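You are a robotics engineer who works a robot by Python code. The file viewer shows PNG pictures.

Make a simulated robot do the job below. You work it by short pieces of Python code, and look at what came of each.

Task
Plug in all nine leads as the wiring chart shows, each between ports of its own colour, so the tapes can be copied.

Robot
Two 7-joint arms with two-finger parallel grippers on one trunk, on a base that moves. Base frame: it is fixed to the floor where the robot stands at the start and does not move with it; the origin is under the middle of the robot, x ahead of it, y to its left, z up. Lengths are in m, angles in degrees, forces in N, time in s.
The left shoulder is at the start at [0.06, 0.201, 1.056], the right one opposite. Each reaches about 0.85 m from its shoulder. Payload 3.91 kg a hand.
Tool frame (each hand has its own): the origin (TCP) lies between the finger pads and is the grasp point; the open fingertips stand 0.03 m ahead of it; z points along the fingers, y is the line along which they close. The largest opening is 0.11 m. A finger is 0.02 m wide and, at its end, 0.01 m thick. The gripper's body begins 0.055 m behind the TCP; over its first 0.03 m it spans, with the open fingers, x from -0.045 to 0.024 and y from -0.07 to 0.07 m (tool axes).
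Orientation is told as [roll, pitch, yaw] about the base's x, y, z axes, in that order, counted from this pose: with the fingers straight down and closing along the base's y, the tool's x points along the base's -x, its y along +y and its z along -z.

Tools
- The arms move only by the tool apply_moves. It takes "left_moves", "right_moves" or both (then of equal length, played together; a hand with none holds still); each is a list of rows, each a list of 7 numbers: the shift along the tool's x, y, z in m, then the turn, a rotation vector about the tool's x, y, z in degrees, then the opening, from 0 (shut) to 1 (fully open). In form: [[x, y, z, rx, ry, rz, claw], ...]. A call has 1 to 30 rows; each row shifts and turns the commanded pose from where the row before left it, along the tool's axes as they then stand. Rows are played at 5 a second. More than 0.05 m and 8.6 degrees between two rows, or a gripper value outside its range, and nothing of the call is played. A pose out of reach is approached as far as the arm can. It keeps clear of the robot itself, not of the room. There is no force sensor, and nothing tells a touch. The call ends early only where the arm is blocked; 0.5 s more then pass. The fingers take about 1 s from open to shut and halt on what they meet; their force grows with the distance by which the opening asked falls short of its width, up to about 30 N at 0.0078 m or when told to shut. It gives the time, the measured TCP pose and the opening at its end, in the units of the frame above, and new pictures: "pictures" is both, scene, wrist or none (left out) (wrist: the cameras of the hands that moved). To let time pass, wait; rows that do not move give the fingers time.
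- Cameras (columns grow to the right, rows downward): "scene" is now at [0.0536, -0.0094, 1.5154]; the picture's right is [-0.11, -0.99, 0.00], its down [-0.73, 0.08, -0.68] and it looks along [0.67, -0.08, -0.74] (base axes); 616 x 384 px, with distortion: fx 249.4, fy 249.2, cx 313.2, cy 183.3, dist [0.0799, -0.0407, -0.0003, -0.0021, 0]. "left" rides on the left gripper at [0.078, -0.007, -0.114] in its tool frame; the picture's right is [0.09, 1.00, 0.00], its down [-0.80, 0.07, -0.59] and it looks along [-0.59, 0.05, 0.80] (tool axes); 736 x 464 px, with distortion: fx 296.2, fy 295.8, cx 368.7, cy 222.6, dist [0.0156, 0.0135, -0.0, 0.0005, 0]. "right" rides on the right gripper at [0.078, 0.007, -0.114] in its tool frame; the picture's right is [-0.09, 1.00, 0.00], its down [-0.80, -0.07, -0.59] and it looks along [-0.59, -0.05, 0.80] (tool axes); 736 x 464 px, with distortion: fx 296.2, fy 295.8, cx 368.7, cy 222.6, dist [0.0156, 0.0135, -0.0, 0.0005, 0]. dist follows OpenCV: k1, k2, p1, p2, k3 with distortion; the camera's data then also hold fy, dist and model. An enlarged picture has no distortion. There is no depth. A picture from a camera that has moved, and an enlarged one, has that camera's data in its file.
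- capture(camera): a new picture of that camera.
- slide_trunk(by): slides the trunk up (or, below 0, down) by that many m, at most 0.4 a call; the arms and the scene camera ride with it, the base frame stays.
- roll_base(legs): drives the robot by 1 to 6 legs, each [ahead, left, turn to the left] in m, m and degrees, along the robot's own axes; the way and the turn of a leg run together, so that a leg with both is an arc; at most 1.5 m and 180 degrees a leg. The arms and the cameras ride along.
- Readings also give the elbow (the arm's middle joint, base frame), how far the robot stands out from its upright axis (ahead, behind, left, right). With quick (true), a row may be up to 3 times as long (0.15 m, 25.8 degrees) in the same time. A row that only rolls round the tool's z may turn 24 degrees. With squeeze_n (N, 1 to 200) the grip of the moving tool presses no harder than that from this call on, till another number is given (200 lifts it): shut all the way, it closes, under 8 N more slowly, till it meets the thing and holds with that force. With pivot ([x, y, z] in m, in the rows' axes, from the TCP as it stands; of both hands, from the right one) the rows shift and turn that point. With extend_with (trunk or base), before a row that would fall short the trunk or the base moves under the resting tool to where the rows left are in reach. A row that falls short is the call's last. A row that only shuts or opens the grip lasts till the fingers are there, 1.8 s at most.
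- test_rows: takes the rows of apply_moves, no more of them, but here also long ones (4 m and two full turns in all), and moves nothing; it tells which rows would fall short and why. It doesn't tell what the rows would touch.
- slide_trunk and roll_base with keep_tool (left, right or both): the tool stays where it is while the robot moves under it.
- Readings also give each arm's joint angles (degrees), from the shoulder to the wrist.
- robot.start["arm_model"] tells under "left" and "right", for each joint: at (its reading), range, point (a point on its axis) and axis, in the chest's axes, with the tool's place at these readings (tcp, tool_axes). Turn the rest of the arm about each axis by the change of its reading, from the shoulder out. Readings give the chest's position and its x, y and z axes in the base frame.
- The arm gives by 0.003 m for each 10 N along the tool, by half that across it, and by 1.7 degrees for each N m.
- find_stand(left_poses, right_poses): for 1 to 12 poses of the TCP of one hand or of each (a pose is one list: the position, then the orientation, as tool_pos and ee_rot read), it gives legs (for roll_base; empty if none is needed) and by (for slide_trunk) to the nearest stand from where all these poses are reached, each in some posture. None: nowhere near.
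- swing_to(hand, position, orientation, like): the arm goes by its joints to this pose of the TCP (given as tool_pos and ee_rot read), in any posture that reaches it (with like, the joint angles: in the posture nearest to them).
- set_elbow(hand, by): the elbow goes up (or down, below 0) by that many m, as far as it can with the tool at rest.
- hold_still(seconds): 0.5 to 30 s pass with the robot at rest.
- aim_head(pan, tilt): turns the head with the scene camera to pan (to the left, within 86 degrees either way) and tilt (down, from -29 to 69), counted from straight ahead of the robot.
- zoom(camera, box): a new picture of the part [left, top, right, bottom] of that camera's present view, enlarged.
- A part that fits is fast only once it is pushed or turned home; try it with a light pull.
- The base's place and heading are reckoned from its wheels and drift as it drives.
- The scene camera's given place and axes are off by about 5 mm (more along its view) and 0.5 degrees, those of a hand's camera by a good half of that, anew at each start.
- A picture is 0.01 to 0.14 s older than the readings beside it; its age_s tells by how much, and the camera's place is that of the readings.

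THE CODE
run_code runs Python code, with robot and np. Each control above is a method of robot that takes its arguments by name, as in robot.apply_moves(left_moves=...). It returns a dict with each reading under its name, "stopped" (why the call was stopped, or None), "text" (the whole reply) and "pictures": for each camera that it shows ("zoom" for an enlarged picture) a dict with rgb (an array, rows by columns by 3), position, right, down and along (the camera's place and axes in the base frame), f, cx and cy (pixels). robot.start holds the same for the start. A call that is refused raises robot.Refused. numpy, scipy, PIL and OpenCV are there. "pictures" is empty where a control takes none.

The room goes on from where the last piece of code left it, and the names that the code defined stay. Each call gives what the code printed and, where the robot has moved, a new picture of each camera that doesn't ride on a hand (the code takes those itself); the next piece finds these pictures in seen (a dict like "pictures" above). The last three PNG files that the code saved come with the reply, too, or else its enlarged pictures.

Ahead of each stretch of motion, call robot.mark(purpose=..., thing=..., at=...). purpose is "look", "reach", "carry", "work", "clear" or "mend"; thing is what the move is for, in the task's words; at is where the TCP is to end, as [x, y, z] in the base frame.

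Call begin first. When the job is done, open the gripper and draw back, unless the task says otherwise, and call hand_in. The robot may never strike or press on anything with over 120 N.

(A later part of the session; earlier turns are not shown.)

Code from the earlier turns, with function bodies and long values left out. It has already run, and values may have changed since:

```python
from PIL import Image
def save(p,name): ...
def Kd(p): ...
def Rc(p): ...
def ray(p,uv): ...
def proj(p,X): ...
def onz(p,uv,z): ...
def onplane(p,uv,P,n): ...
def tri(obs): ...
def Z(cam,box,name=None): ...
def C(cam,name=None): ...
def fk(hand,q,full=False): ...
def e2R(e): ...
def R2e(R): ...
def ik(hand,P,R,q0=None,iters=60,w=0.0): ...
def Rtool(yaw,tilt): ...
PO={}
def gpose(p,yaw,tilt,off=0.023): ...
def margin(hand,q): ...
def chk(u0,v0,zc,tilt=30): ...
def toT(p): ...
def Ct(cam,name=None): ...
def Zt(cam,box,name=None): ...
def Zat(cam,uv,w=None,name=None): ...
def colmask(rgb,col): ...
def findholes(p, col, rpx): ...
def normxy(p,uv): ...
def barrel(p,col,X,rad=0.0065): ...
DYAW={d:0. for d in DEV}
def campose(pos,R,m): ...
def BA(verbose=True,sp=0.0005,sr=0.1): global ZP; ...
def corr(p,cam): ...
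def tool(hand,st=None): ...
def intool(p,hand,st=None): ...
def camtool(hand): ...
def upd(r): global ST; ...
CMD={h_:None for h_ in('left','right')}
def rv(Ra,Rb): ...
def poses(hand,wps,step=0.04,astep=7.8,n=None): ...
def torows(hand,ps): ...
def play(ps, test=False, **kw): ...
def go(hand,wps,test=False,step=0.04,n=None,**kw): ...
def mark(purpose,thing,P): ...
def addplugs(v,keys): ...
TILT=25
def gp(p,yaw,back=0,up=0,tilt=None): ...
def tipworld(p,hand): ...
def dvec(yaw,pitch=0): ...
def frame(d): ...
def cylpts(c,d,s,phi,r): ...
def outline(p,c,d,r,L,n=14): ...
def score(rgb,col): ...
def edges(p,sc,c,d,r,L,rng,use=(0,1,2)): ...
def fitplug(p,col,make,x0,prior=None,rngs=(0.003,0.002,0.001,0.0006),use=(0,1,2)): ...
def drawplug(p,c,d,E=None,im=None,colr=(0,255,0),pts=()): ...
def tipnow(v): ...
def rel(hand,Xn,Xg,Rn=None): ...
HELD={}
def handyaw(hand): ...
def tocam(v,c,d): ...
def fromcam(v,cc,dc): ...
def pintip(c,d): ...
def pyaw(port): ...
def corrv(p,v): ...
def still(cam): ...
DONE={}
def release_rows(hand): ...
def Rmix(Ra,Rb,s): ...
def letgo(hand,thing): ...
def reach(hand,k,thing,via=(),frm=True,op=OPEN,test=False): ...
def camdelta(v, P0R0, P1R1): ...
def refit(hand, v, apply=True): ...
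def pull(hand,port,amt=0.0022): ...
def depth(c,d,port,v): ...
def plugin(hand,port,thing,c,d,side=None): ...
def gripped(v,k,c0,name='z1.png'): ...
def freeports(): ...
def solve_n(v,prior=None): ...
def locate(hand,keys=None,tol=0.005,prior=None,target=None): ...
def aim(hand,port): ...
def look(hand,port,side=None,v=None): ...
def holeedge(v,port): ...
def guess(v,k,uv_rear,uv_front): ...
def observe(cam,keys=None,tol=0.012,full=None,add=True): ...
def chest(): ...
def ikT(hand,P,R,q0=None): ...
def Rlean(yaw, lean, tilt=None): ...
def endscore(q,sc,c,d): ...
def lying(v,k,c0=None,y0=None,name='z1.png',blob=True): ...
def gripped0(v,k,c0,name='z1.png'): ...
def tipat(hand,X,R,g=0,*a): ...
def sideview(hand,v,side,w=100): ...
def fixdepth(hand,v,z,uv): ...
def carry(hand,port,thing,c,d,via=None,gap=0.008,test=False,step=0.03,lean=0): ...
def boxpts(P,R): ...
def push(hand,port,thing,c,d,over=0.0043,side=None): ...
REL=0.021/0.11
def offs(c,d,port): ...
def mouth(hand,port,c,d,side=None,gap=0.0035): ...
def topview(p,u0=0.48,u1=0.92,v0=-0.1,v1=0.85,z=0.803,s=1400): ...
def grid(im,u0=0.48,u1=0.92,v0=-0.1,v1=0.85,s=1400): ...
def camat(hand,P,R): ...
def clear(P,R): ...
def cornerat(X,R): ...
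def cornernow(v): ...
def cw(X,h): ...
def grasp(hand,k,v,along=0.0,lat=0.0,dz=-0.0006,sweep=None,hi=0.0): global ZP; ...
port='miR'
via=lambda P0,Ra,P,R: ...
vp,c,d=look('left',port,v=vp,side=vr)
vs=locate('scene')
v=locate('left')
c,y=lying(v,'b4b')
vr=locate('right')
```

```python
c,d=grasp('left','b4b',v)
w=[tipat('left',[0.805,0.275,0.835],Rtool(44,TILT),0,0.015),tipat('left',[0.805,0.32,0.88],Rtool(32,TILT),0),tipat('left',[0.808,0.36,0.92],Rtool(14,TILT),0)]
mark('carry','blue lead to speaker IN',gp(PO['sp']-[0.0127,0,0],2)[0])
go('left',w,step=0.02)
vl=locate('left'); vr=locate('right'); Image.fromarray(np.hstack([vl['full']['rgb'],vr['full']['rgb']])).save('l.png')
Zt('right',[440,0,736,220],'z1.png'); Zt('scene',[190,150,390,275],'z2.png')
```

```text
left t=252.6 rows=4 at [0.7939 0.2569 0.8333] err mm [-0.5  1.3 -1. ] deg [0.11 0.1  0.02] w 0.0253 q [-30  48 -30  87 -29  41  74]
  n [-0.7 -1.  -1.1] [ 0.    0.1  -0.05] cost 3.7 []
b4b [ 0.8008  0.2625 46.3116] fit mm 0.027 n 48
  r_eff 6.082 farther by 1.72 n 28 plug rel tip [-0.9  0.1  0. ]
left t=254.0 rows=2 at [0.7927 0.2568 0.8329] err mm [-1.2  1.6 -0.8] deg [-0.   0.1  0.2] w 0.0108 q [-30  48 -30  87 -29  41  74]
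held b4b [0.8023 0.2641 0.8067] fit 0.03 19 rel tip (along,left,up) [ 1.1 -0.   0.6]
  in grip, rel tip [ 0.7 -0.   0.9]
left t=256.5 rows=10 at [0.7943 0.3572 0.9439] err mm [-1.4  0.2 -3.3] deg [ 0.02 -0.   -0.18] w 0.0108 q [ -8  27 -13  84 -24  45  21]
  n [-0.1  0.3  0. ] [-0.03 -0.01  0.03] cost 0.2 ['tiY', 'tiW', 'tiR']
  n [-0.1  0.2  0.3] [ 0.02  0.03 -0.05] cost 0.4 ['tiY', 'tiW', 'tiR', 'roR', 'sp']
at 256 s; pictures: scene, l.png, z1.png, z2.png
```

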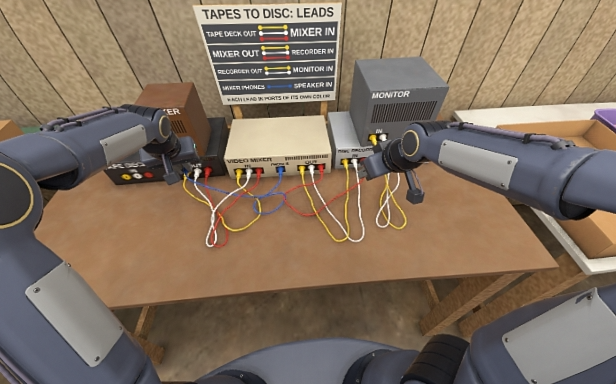

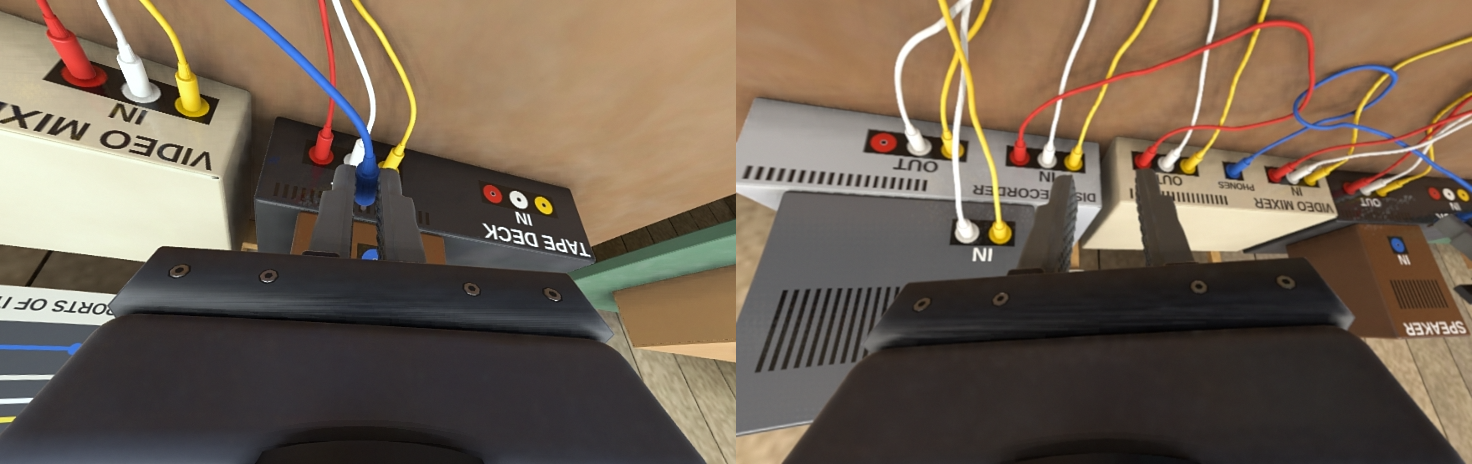

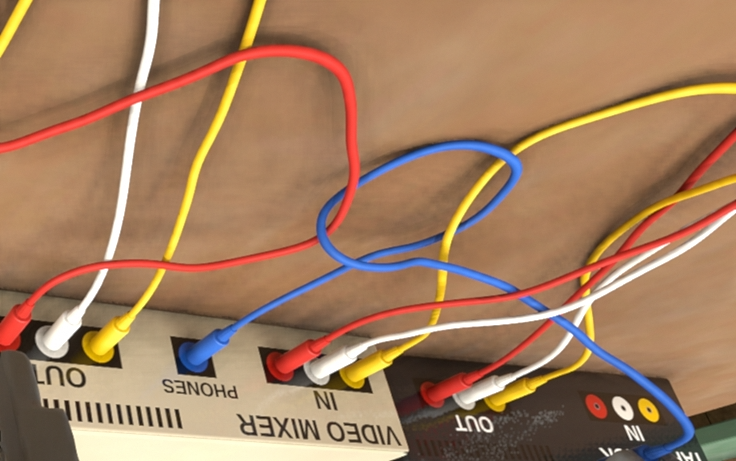

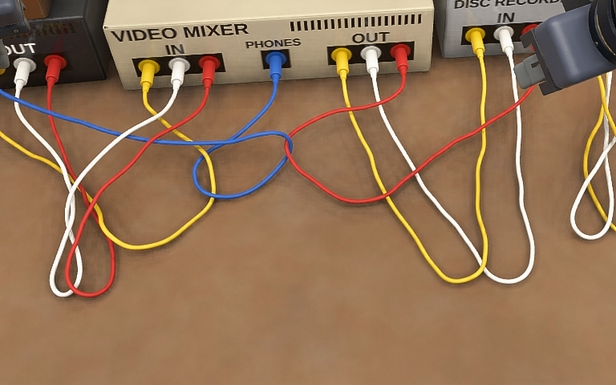

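```python
DYAW['sp']=DYAW['tape']
c,d=fromcam(vl,*HELD['left']['cd']); port='sp'
carry('left',port,'blue lead to speaker IN',c,d,via=lambda *a:[],step=0.02)
vp=locate('left',target=port); vr=locate('right')
vp,c,d=look('left',port,v=vp,side=vr); refit('left',vp); Image.fromarray(np.hstack([vp['full']['rgb'],vr['full']['rgb']])).save('l.png')
```

```text
left t=257.8 rows=5 at [0.8399 0.3933 0.9568] err mm [-1.   0.5 -1.9] deg [ 0.    0.2  -0.21] w 0.0108 q [  3  33  -5  69 -16  51  -2]
  n [-0.4 -0.3 -0. ] [-0.02 -0.01  0.09] cost 0.8 ['tiY', 'tiW', 'tiR', 'sp']
  n [-0.2  0.2  0.4] [ 0.02  0.03 -0.05] cost 0.5 ['tiY', 'tiW', 'roR', 'sp']
pin-port (in,left,up) mm [-8.72 -0.82 -1.07] dir [ 0.16 -0.2 ]
  in-grip change: up mm -0.22 pitch -0.11 left 0.02 fit 0.102 20
at 258 s; pictures: scene, z1.png, l.png
```

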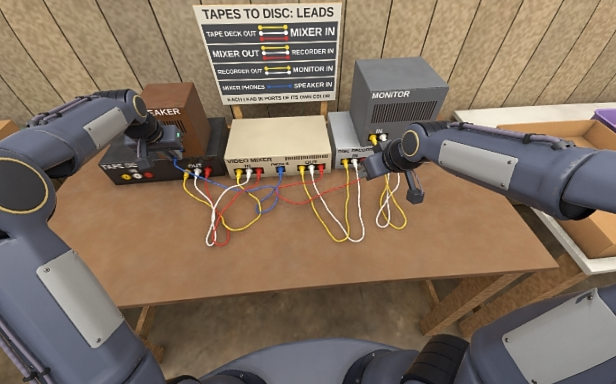

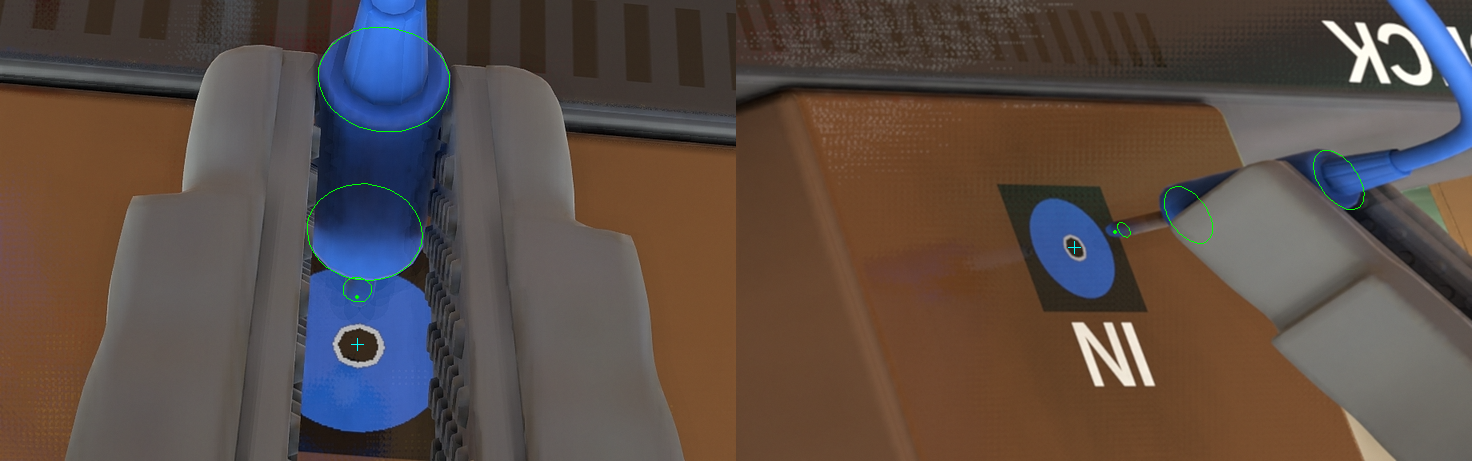

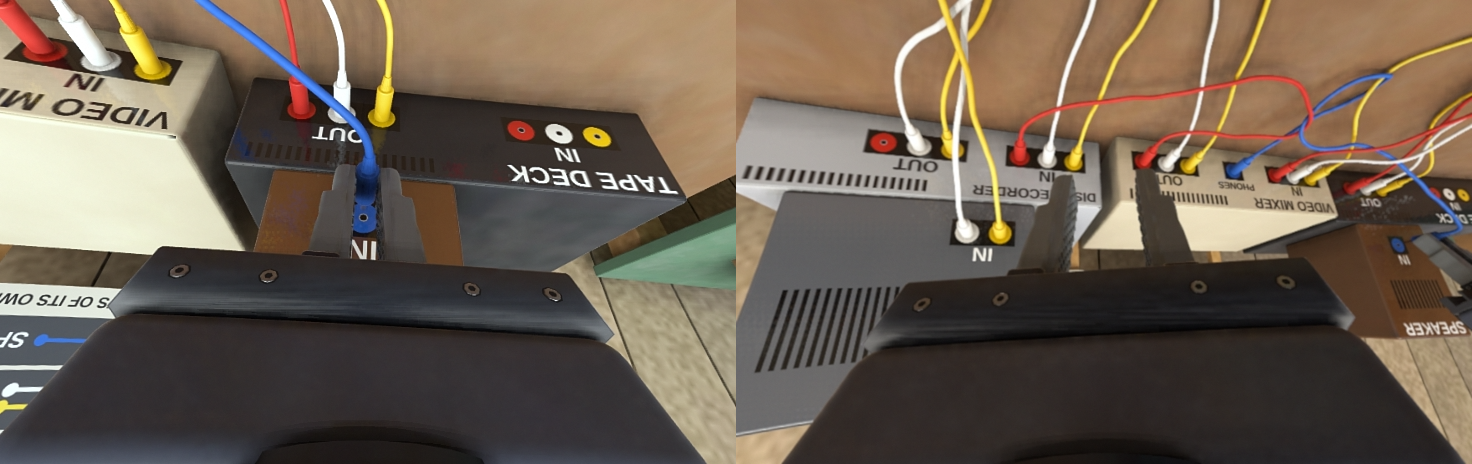

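```python
cc,dc=HELD['left']['cd']; HELD['left']['cd']=(cc*(1+0.0007/np.linalg.norm(cc)),dc)
c,d=fromcam(vp,*HELD['left']['cd'])
vp,c,d=mouth('left',port,c,d,'right',gap=0.005); Image.open('z1.png').save('z2.png')
if np.abs(offs(c,d,port)[1:]).max()<0.0012: ok=plugin('left',port,'blue lead into speaker IN',c,d)
Zt('scene',[150,130,390,280],'z3.png')
```

```text
left t=258.6 rows=2 at [0.8435 0.3937 0.9586] err mm [-0.6 -0.  -1.6] deg [-0.04  0.2  -0.3 ] w 0.0108 q [  3  33  -5  68 -16  52  -3]
  n [0.8 1.6 0.7] [-0.08 -0.01  0.  ] cost 2.8 ['tiY', 'tiW', 'tiR', 'sp']
  n [0.1 0.1 0.3] [ 0.    0.02 -0.06] cost 0.3 ['tiY', 'tiW', 'tiR', 'roR']
pin-port (in,left,up) mm [-4.43  0.35  0.87] dir [ 0.29 -0.05]
left t=260.1 rows=6 at [0.8622 0.3947 0.9581] err mm [-3.9  0.6 -1.2] deg [-0.04  0.8  -0.3 ] w 0.0108 q [  3  37  -5  61 -16  55  -3]
  n [ 0.4 -0.7  0.1] [ 0.04 -0.01 -0.01] cost 0.7 ['tiY', 'tiW', 'tiR']
pin-port (in,left,up) mm [14.37 -0.04 -0.68] dir [ 0.42 -0.88]
  depth by the picture 13.38
left t=260.8 rows=2 at [0.8618 0.3946 0.9576] err mm [ 1.1  0.7 -1.7] deg [-0.04 -0.   -0.3 ] w 0.0108 q [  3  36  -5  63 -16  53  -3]
  n [ 0.4 -0.8  0.6] [ 0.04 -0.05 -0.02] cost 1.6 ['tiY', 'tiW', 'tiR']
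pin-port (in,left,up) mm [13.41 -0.36  0.14] dir [0.28 0.01]
NOT FAST 0.013413474720302422
at 261 s; pictures: scene, z2.png, z1.png, z3.png
```

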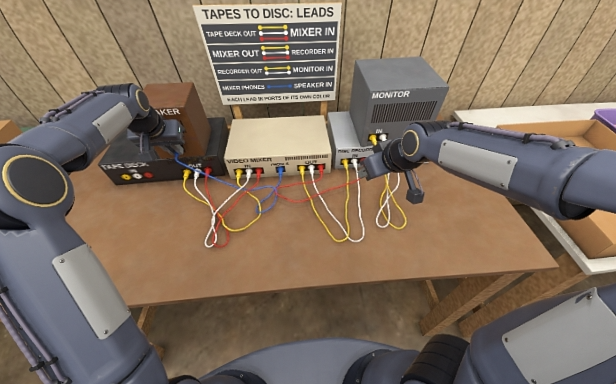

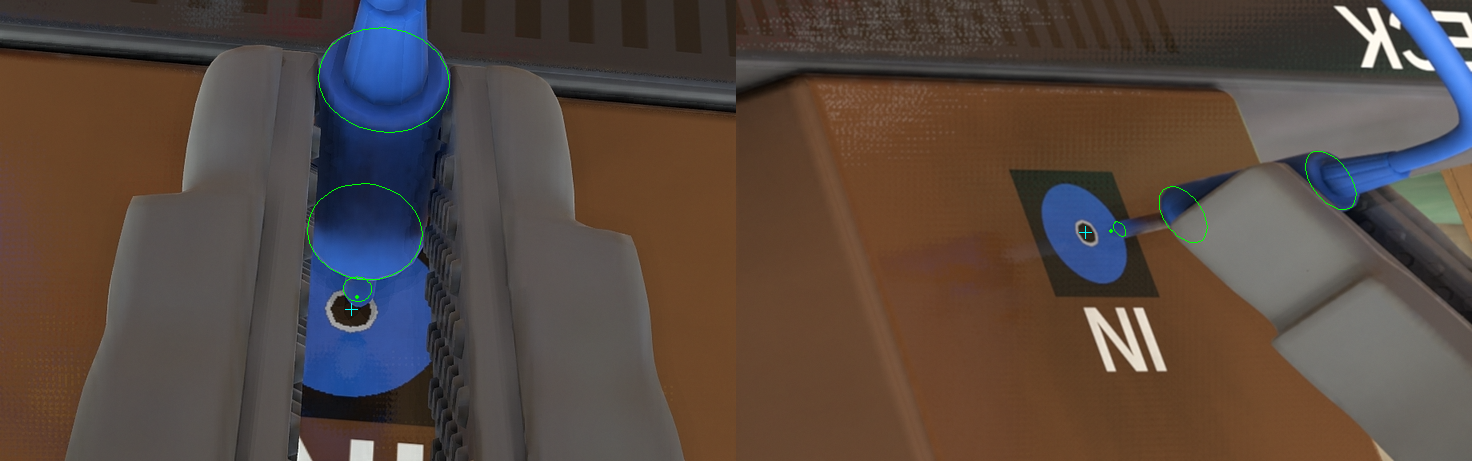

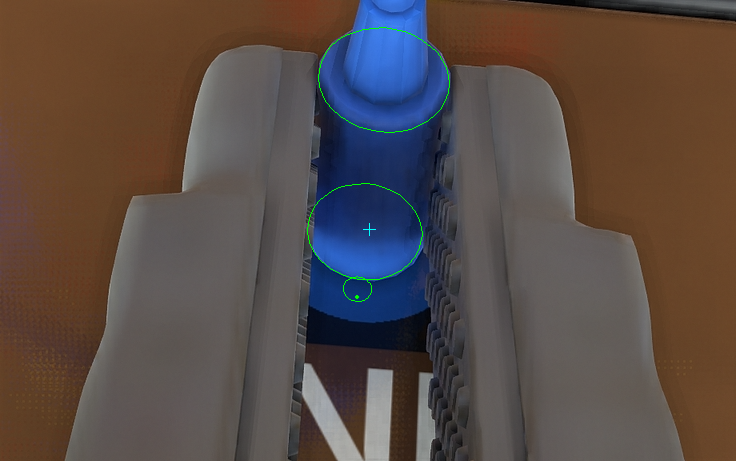

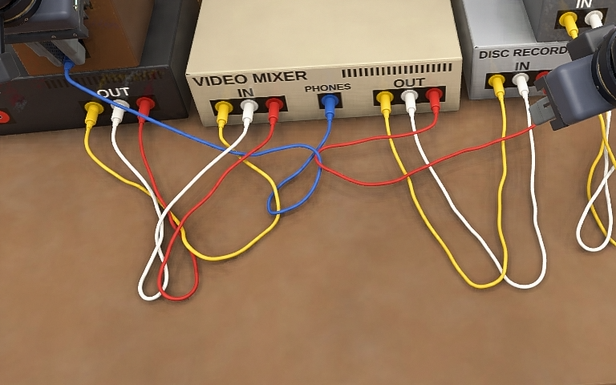

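```python
DONE['b4b']='sp'
letgo('left','blue lead at speaker IN')
P0,Ra=CMD['left']
pl_=poses('left',[(P0-Ra[:,2]*0.035,Ra,REL,0.02),tipat('left',[0.66,0.50,1.0],Rtool(-18,33),1.0)])
Pr,Rr=CMD['right']
pr=poses('right',[tipat('right',[0.65,-0.30,1.0],Rtool(15,33),1.0)],n=len(pl_))
mark('clear','hands clear of the leads',pl_[-1][0])
play({'left':pl_,'right':pr})
vs=still('scene'); vl=still('left'); vr=still('right')
Image.fromarray(np.hstack([vl['full']['rgb'],vr['full']['rgb']])).save('l.png')
Zt('scene',[150,110,440,290],'z1.png')
```

```text
left t=261.5 rows=1 at [0.8596 0.3942 0.9562] err mm [-1.1  0.3 -3.1] deg [-0.03 -0.    0.15] w 0.0212 q [  3  36  -5  63 -16  53  -4]
left t=264.2 rows=11 at [0.643  0.5053 1.0229] err mm [-1.5  0.3 -2.3] deg [-0.25  0.   -0.08] w 0.1099 q [ 30   2  -3  92  12  56 -61]
right t=264.2 rows=11 at [ 0.6334 -0.3043  1.0267] err mm [-0.8 -0.   1.5] deg [ 0.09  0.3  -0.17] w 0.1101 q [-25  -9 -40 104  -8  49 -34]
at 264 s; pictures: scene, l.png, z1.png
```

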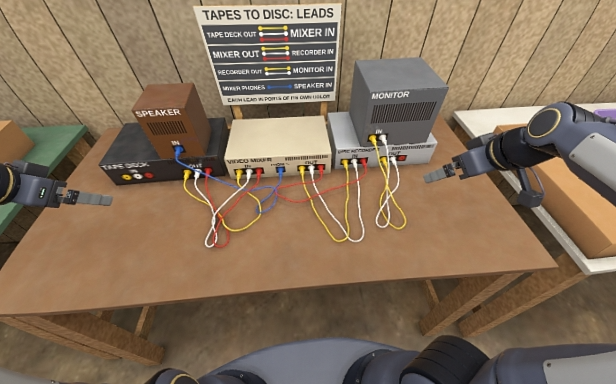

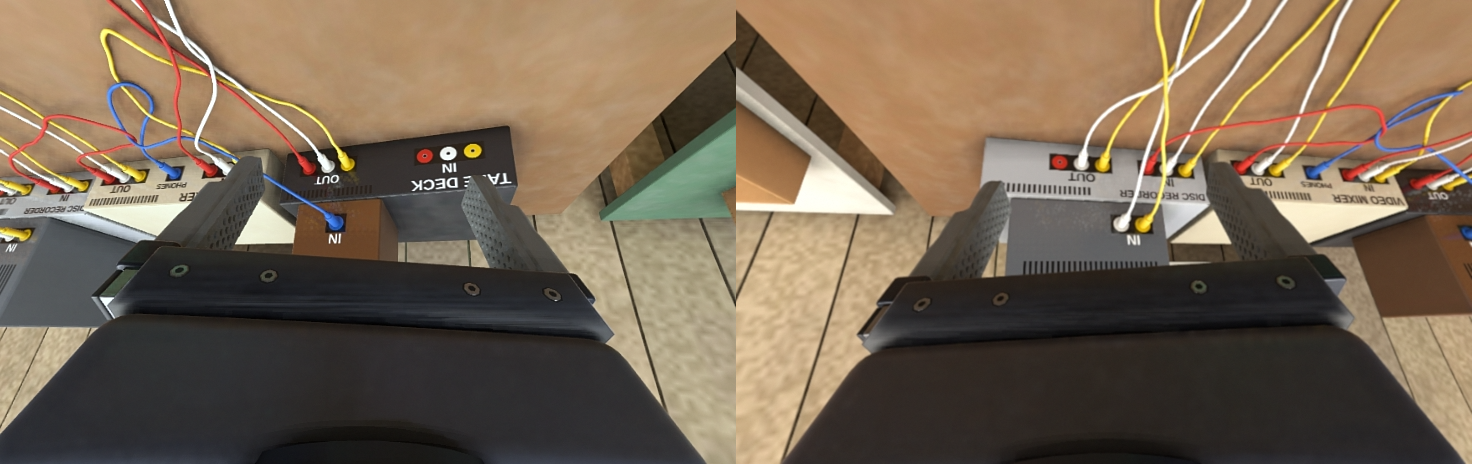

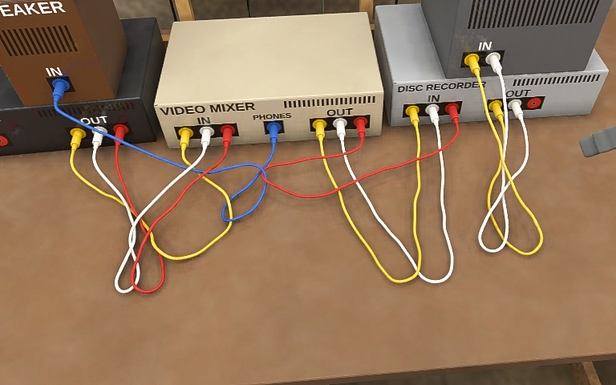

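```python
from PIL import Image
import numpy as np
r = robot.capture(camera="scene")
im = r["pictures"]["scene"]["rgb"]
Image.fromarray(im).resize((1232,768), Image.LANCZOS).save("final_scene.png")
r1 = robot.zoom(camera="scene", box=[150,110,300,205])
Image.fromarray(r1["pictures"]["zoom"]["rgb"]).save("final_z1.png")
r2 = robot.zoom(camera="scene", box=[275,105,425,200])
Image.fromarray(r2["pictures"]["zoom"]["rgb"]).save("final_z2.png")
print(r["text"][:1500])
```

```text
taken
at 264 s; pictures: final_scene.png, final_z1.png, final_z2.png
```

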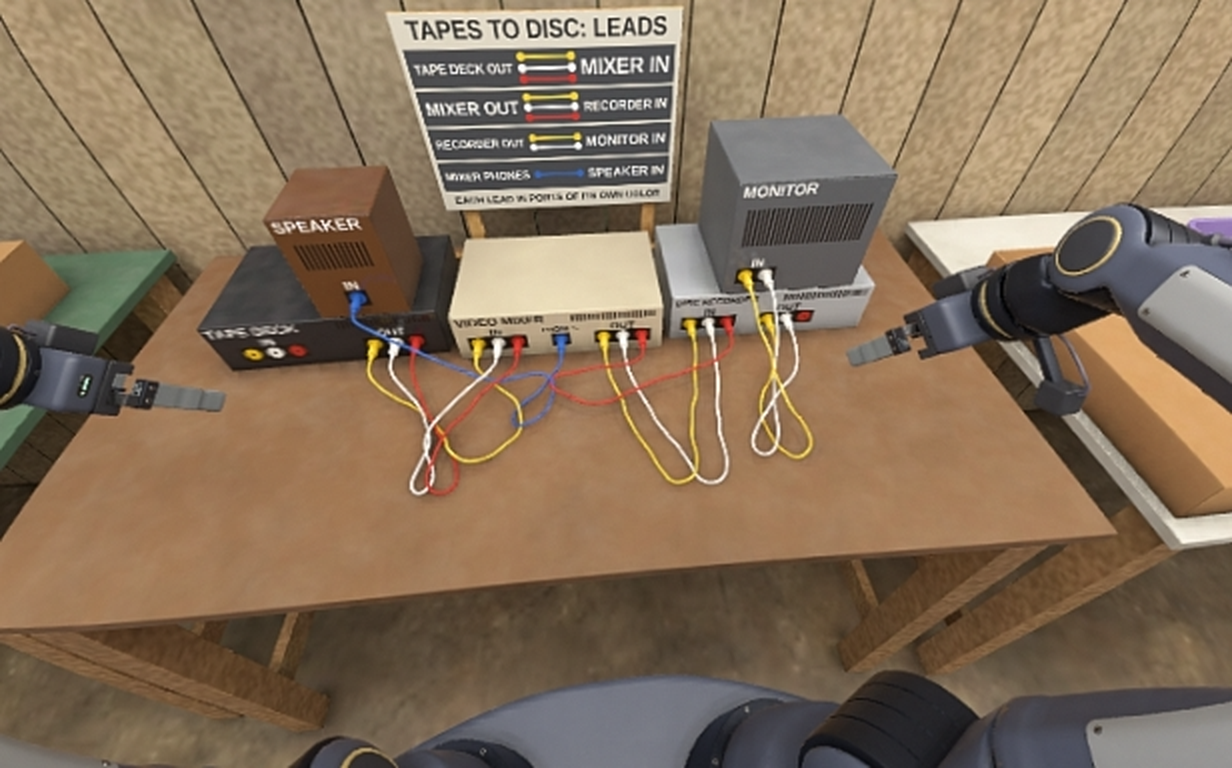

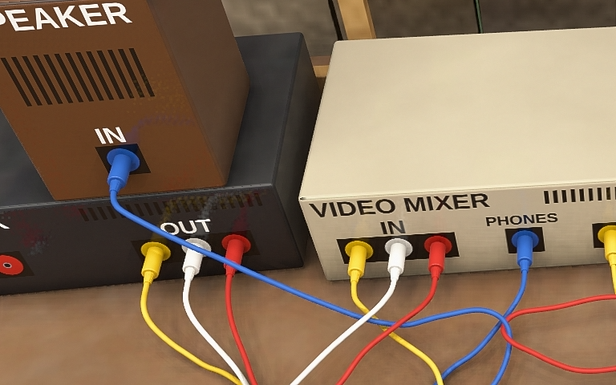

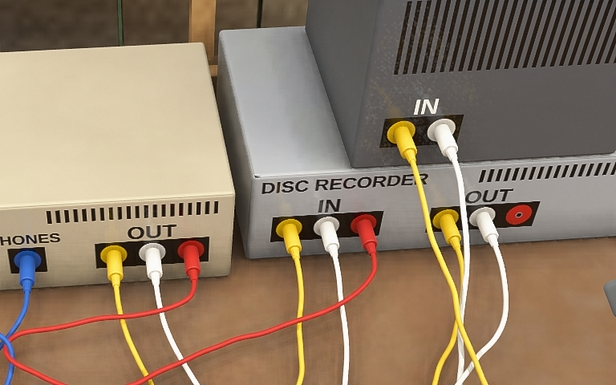

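Request:
hand_in()

```text
Handed in.
```

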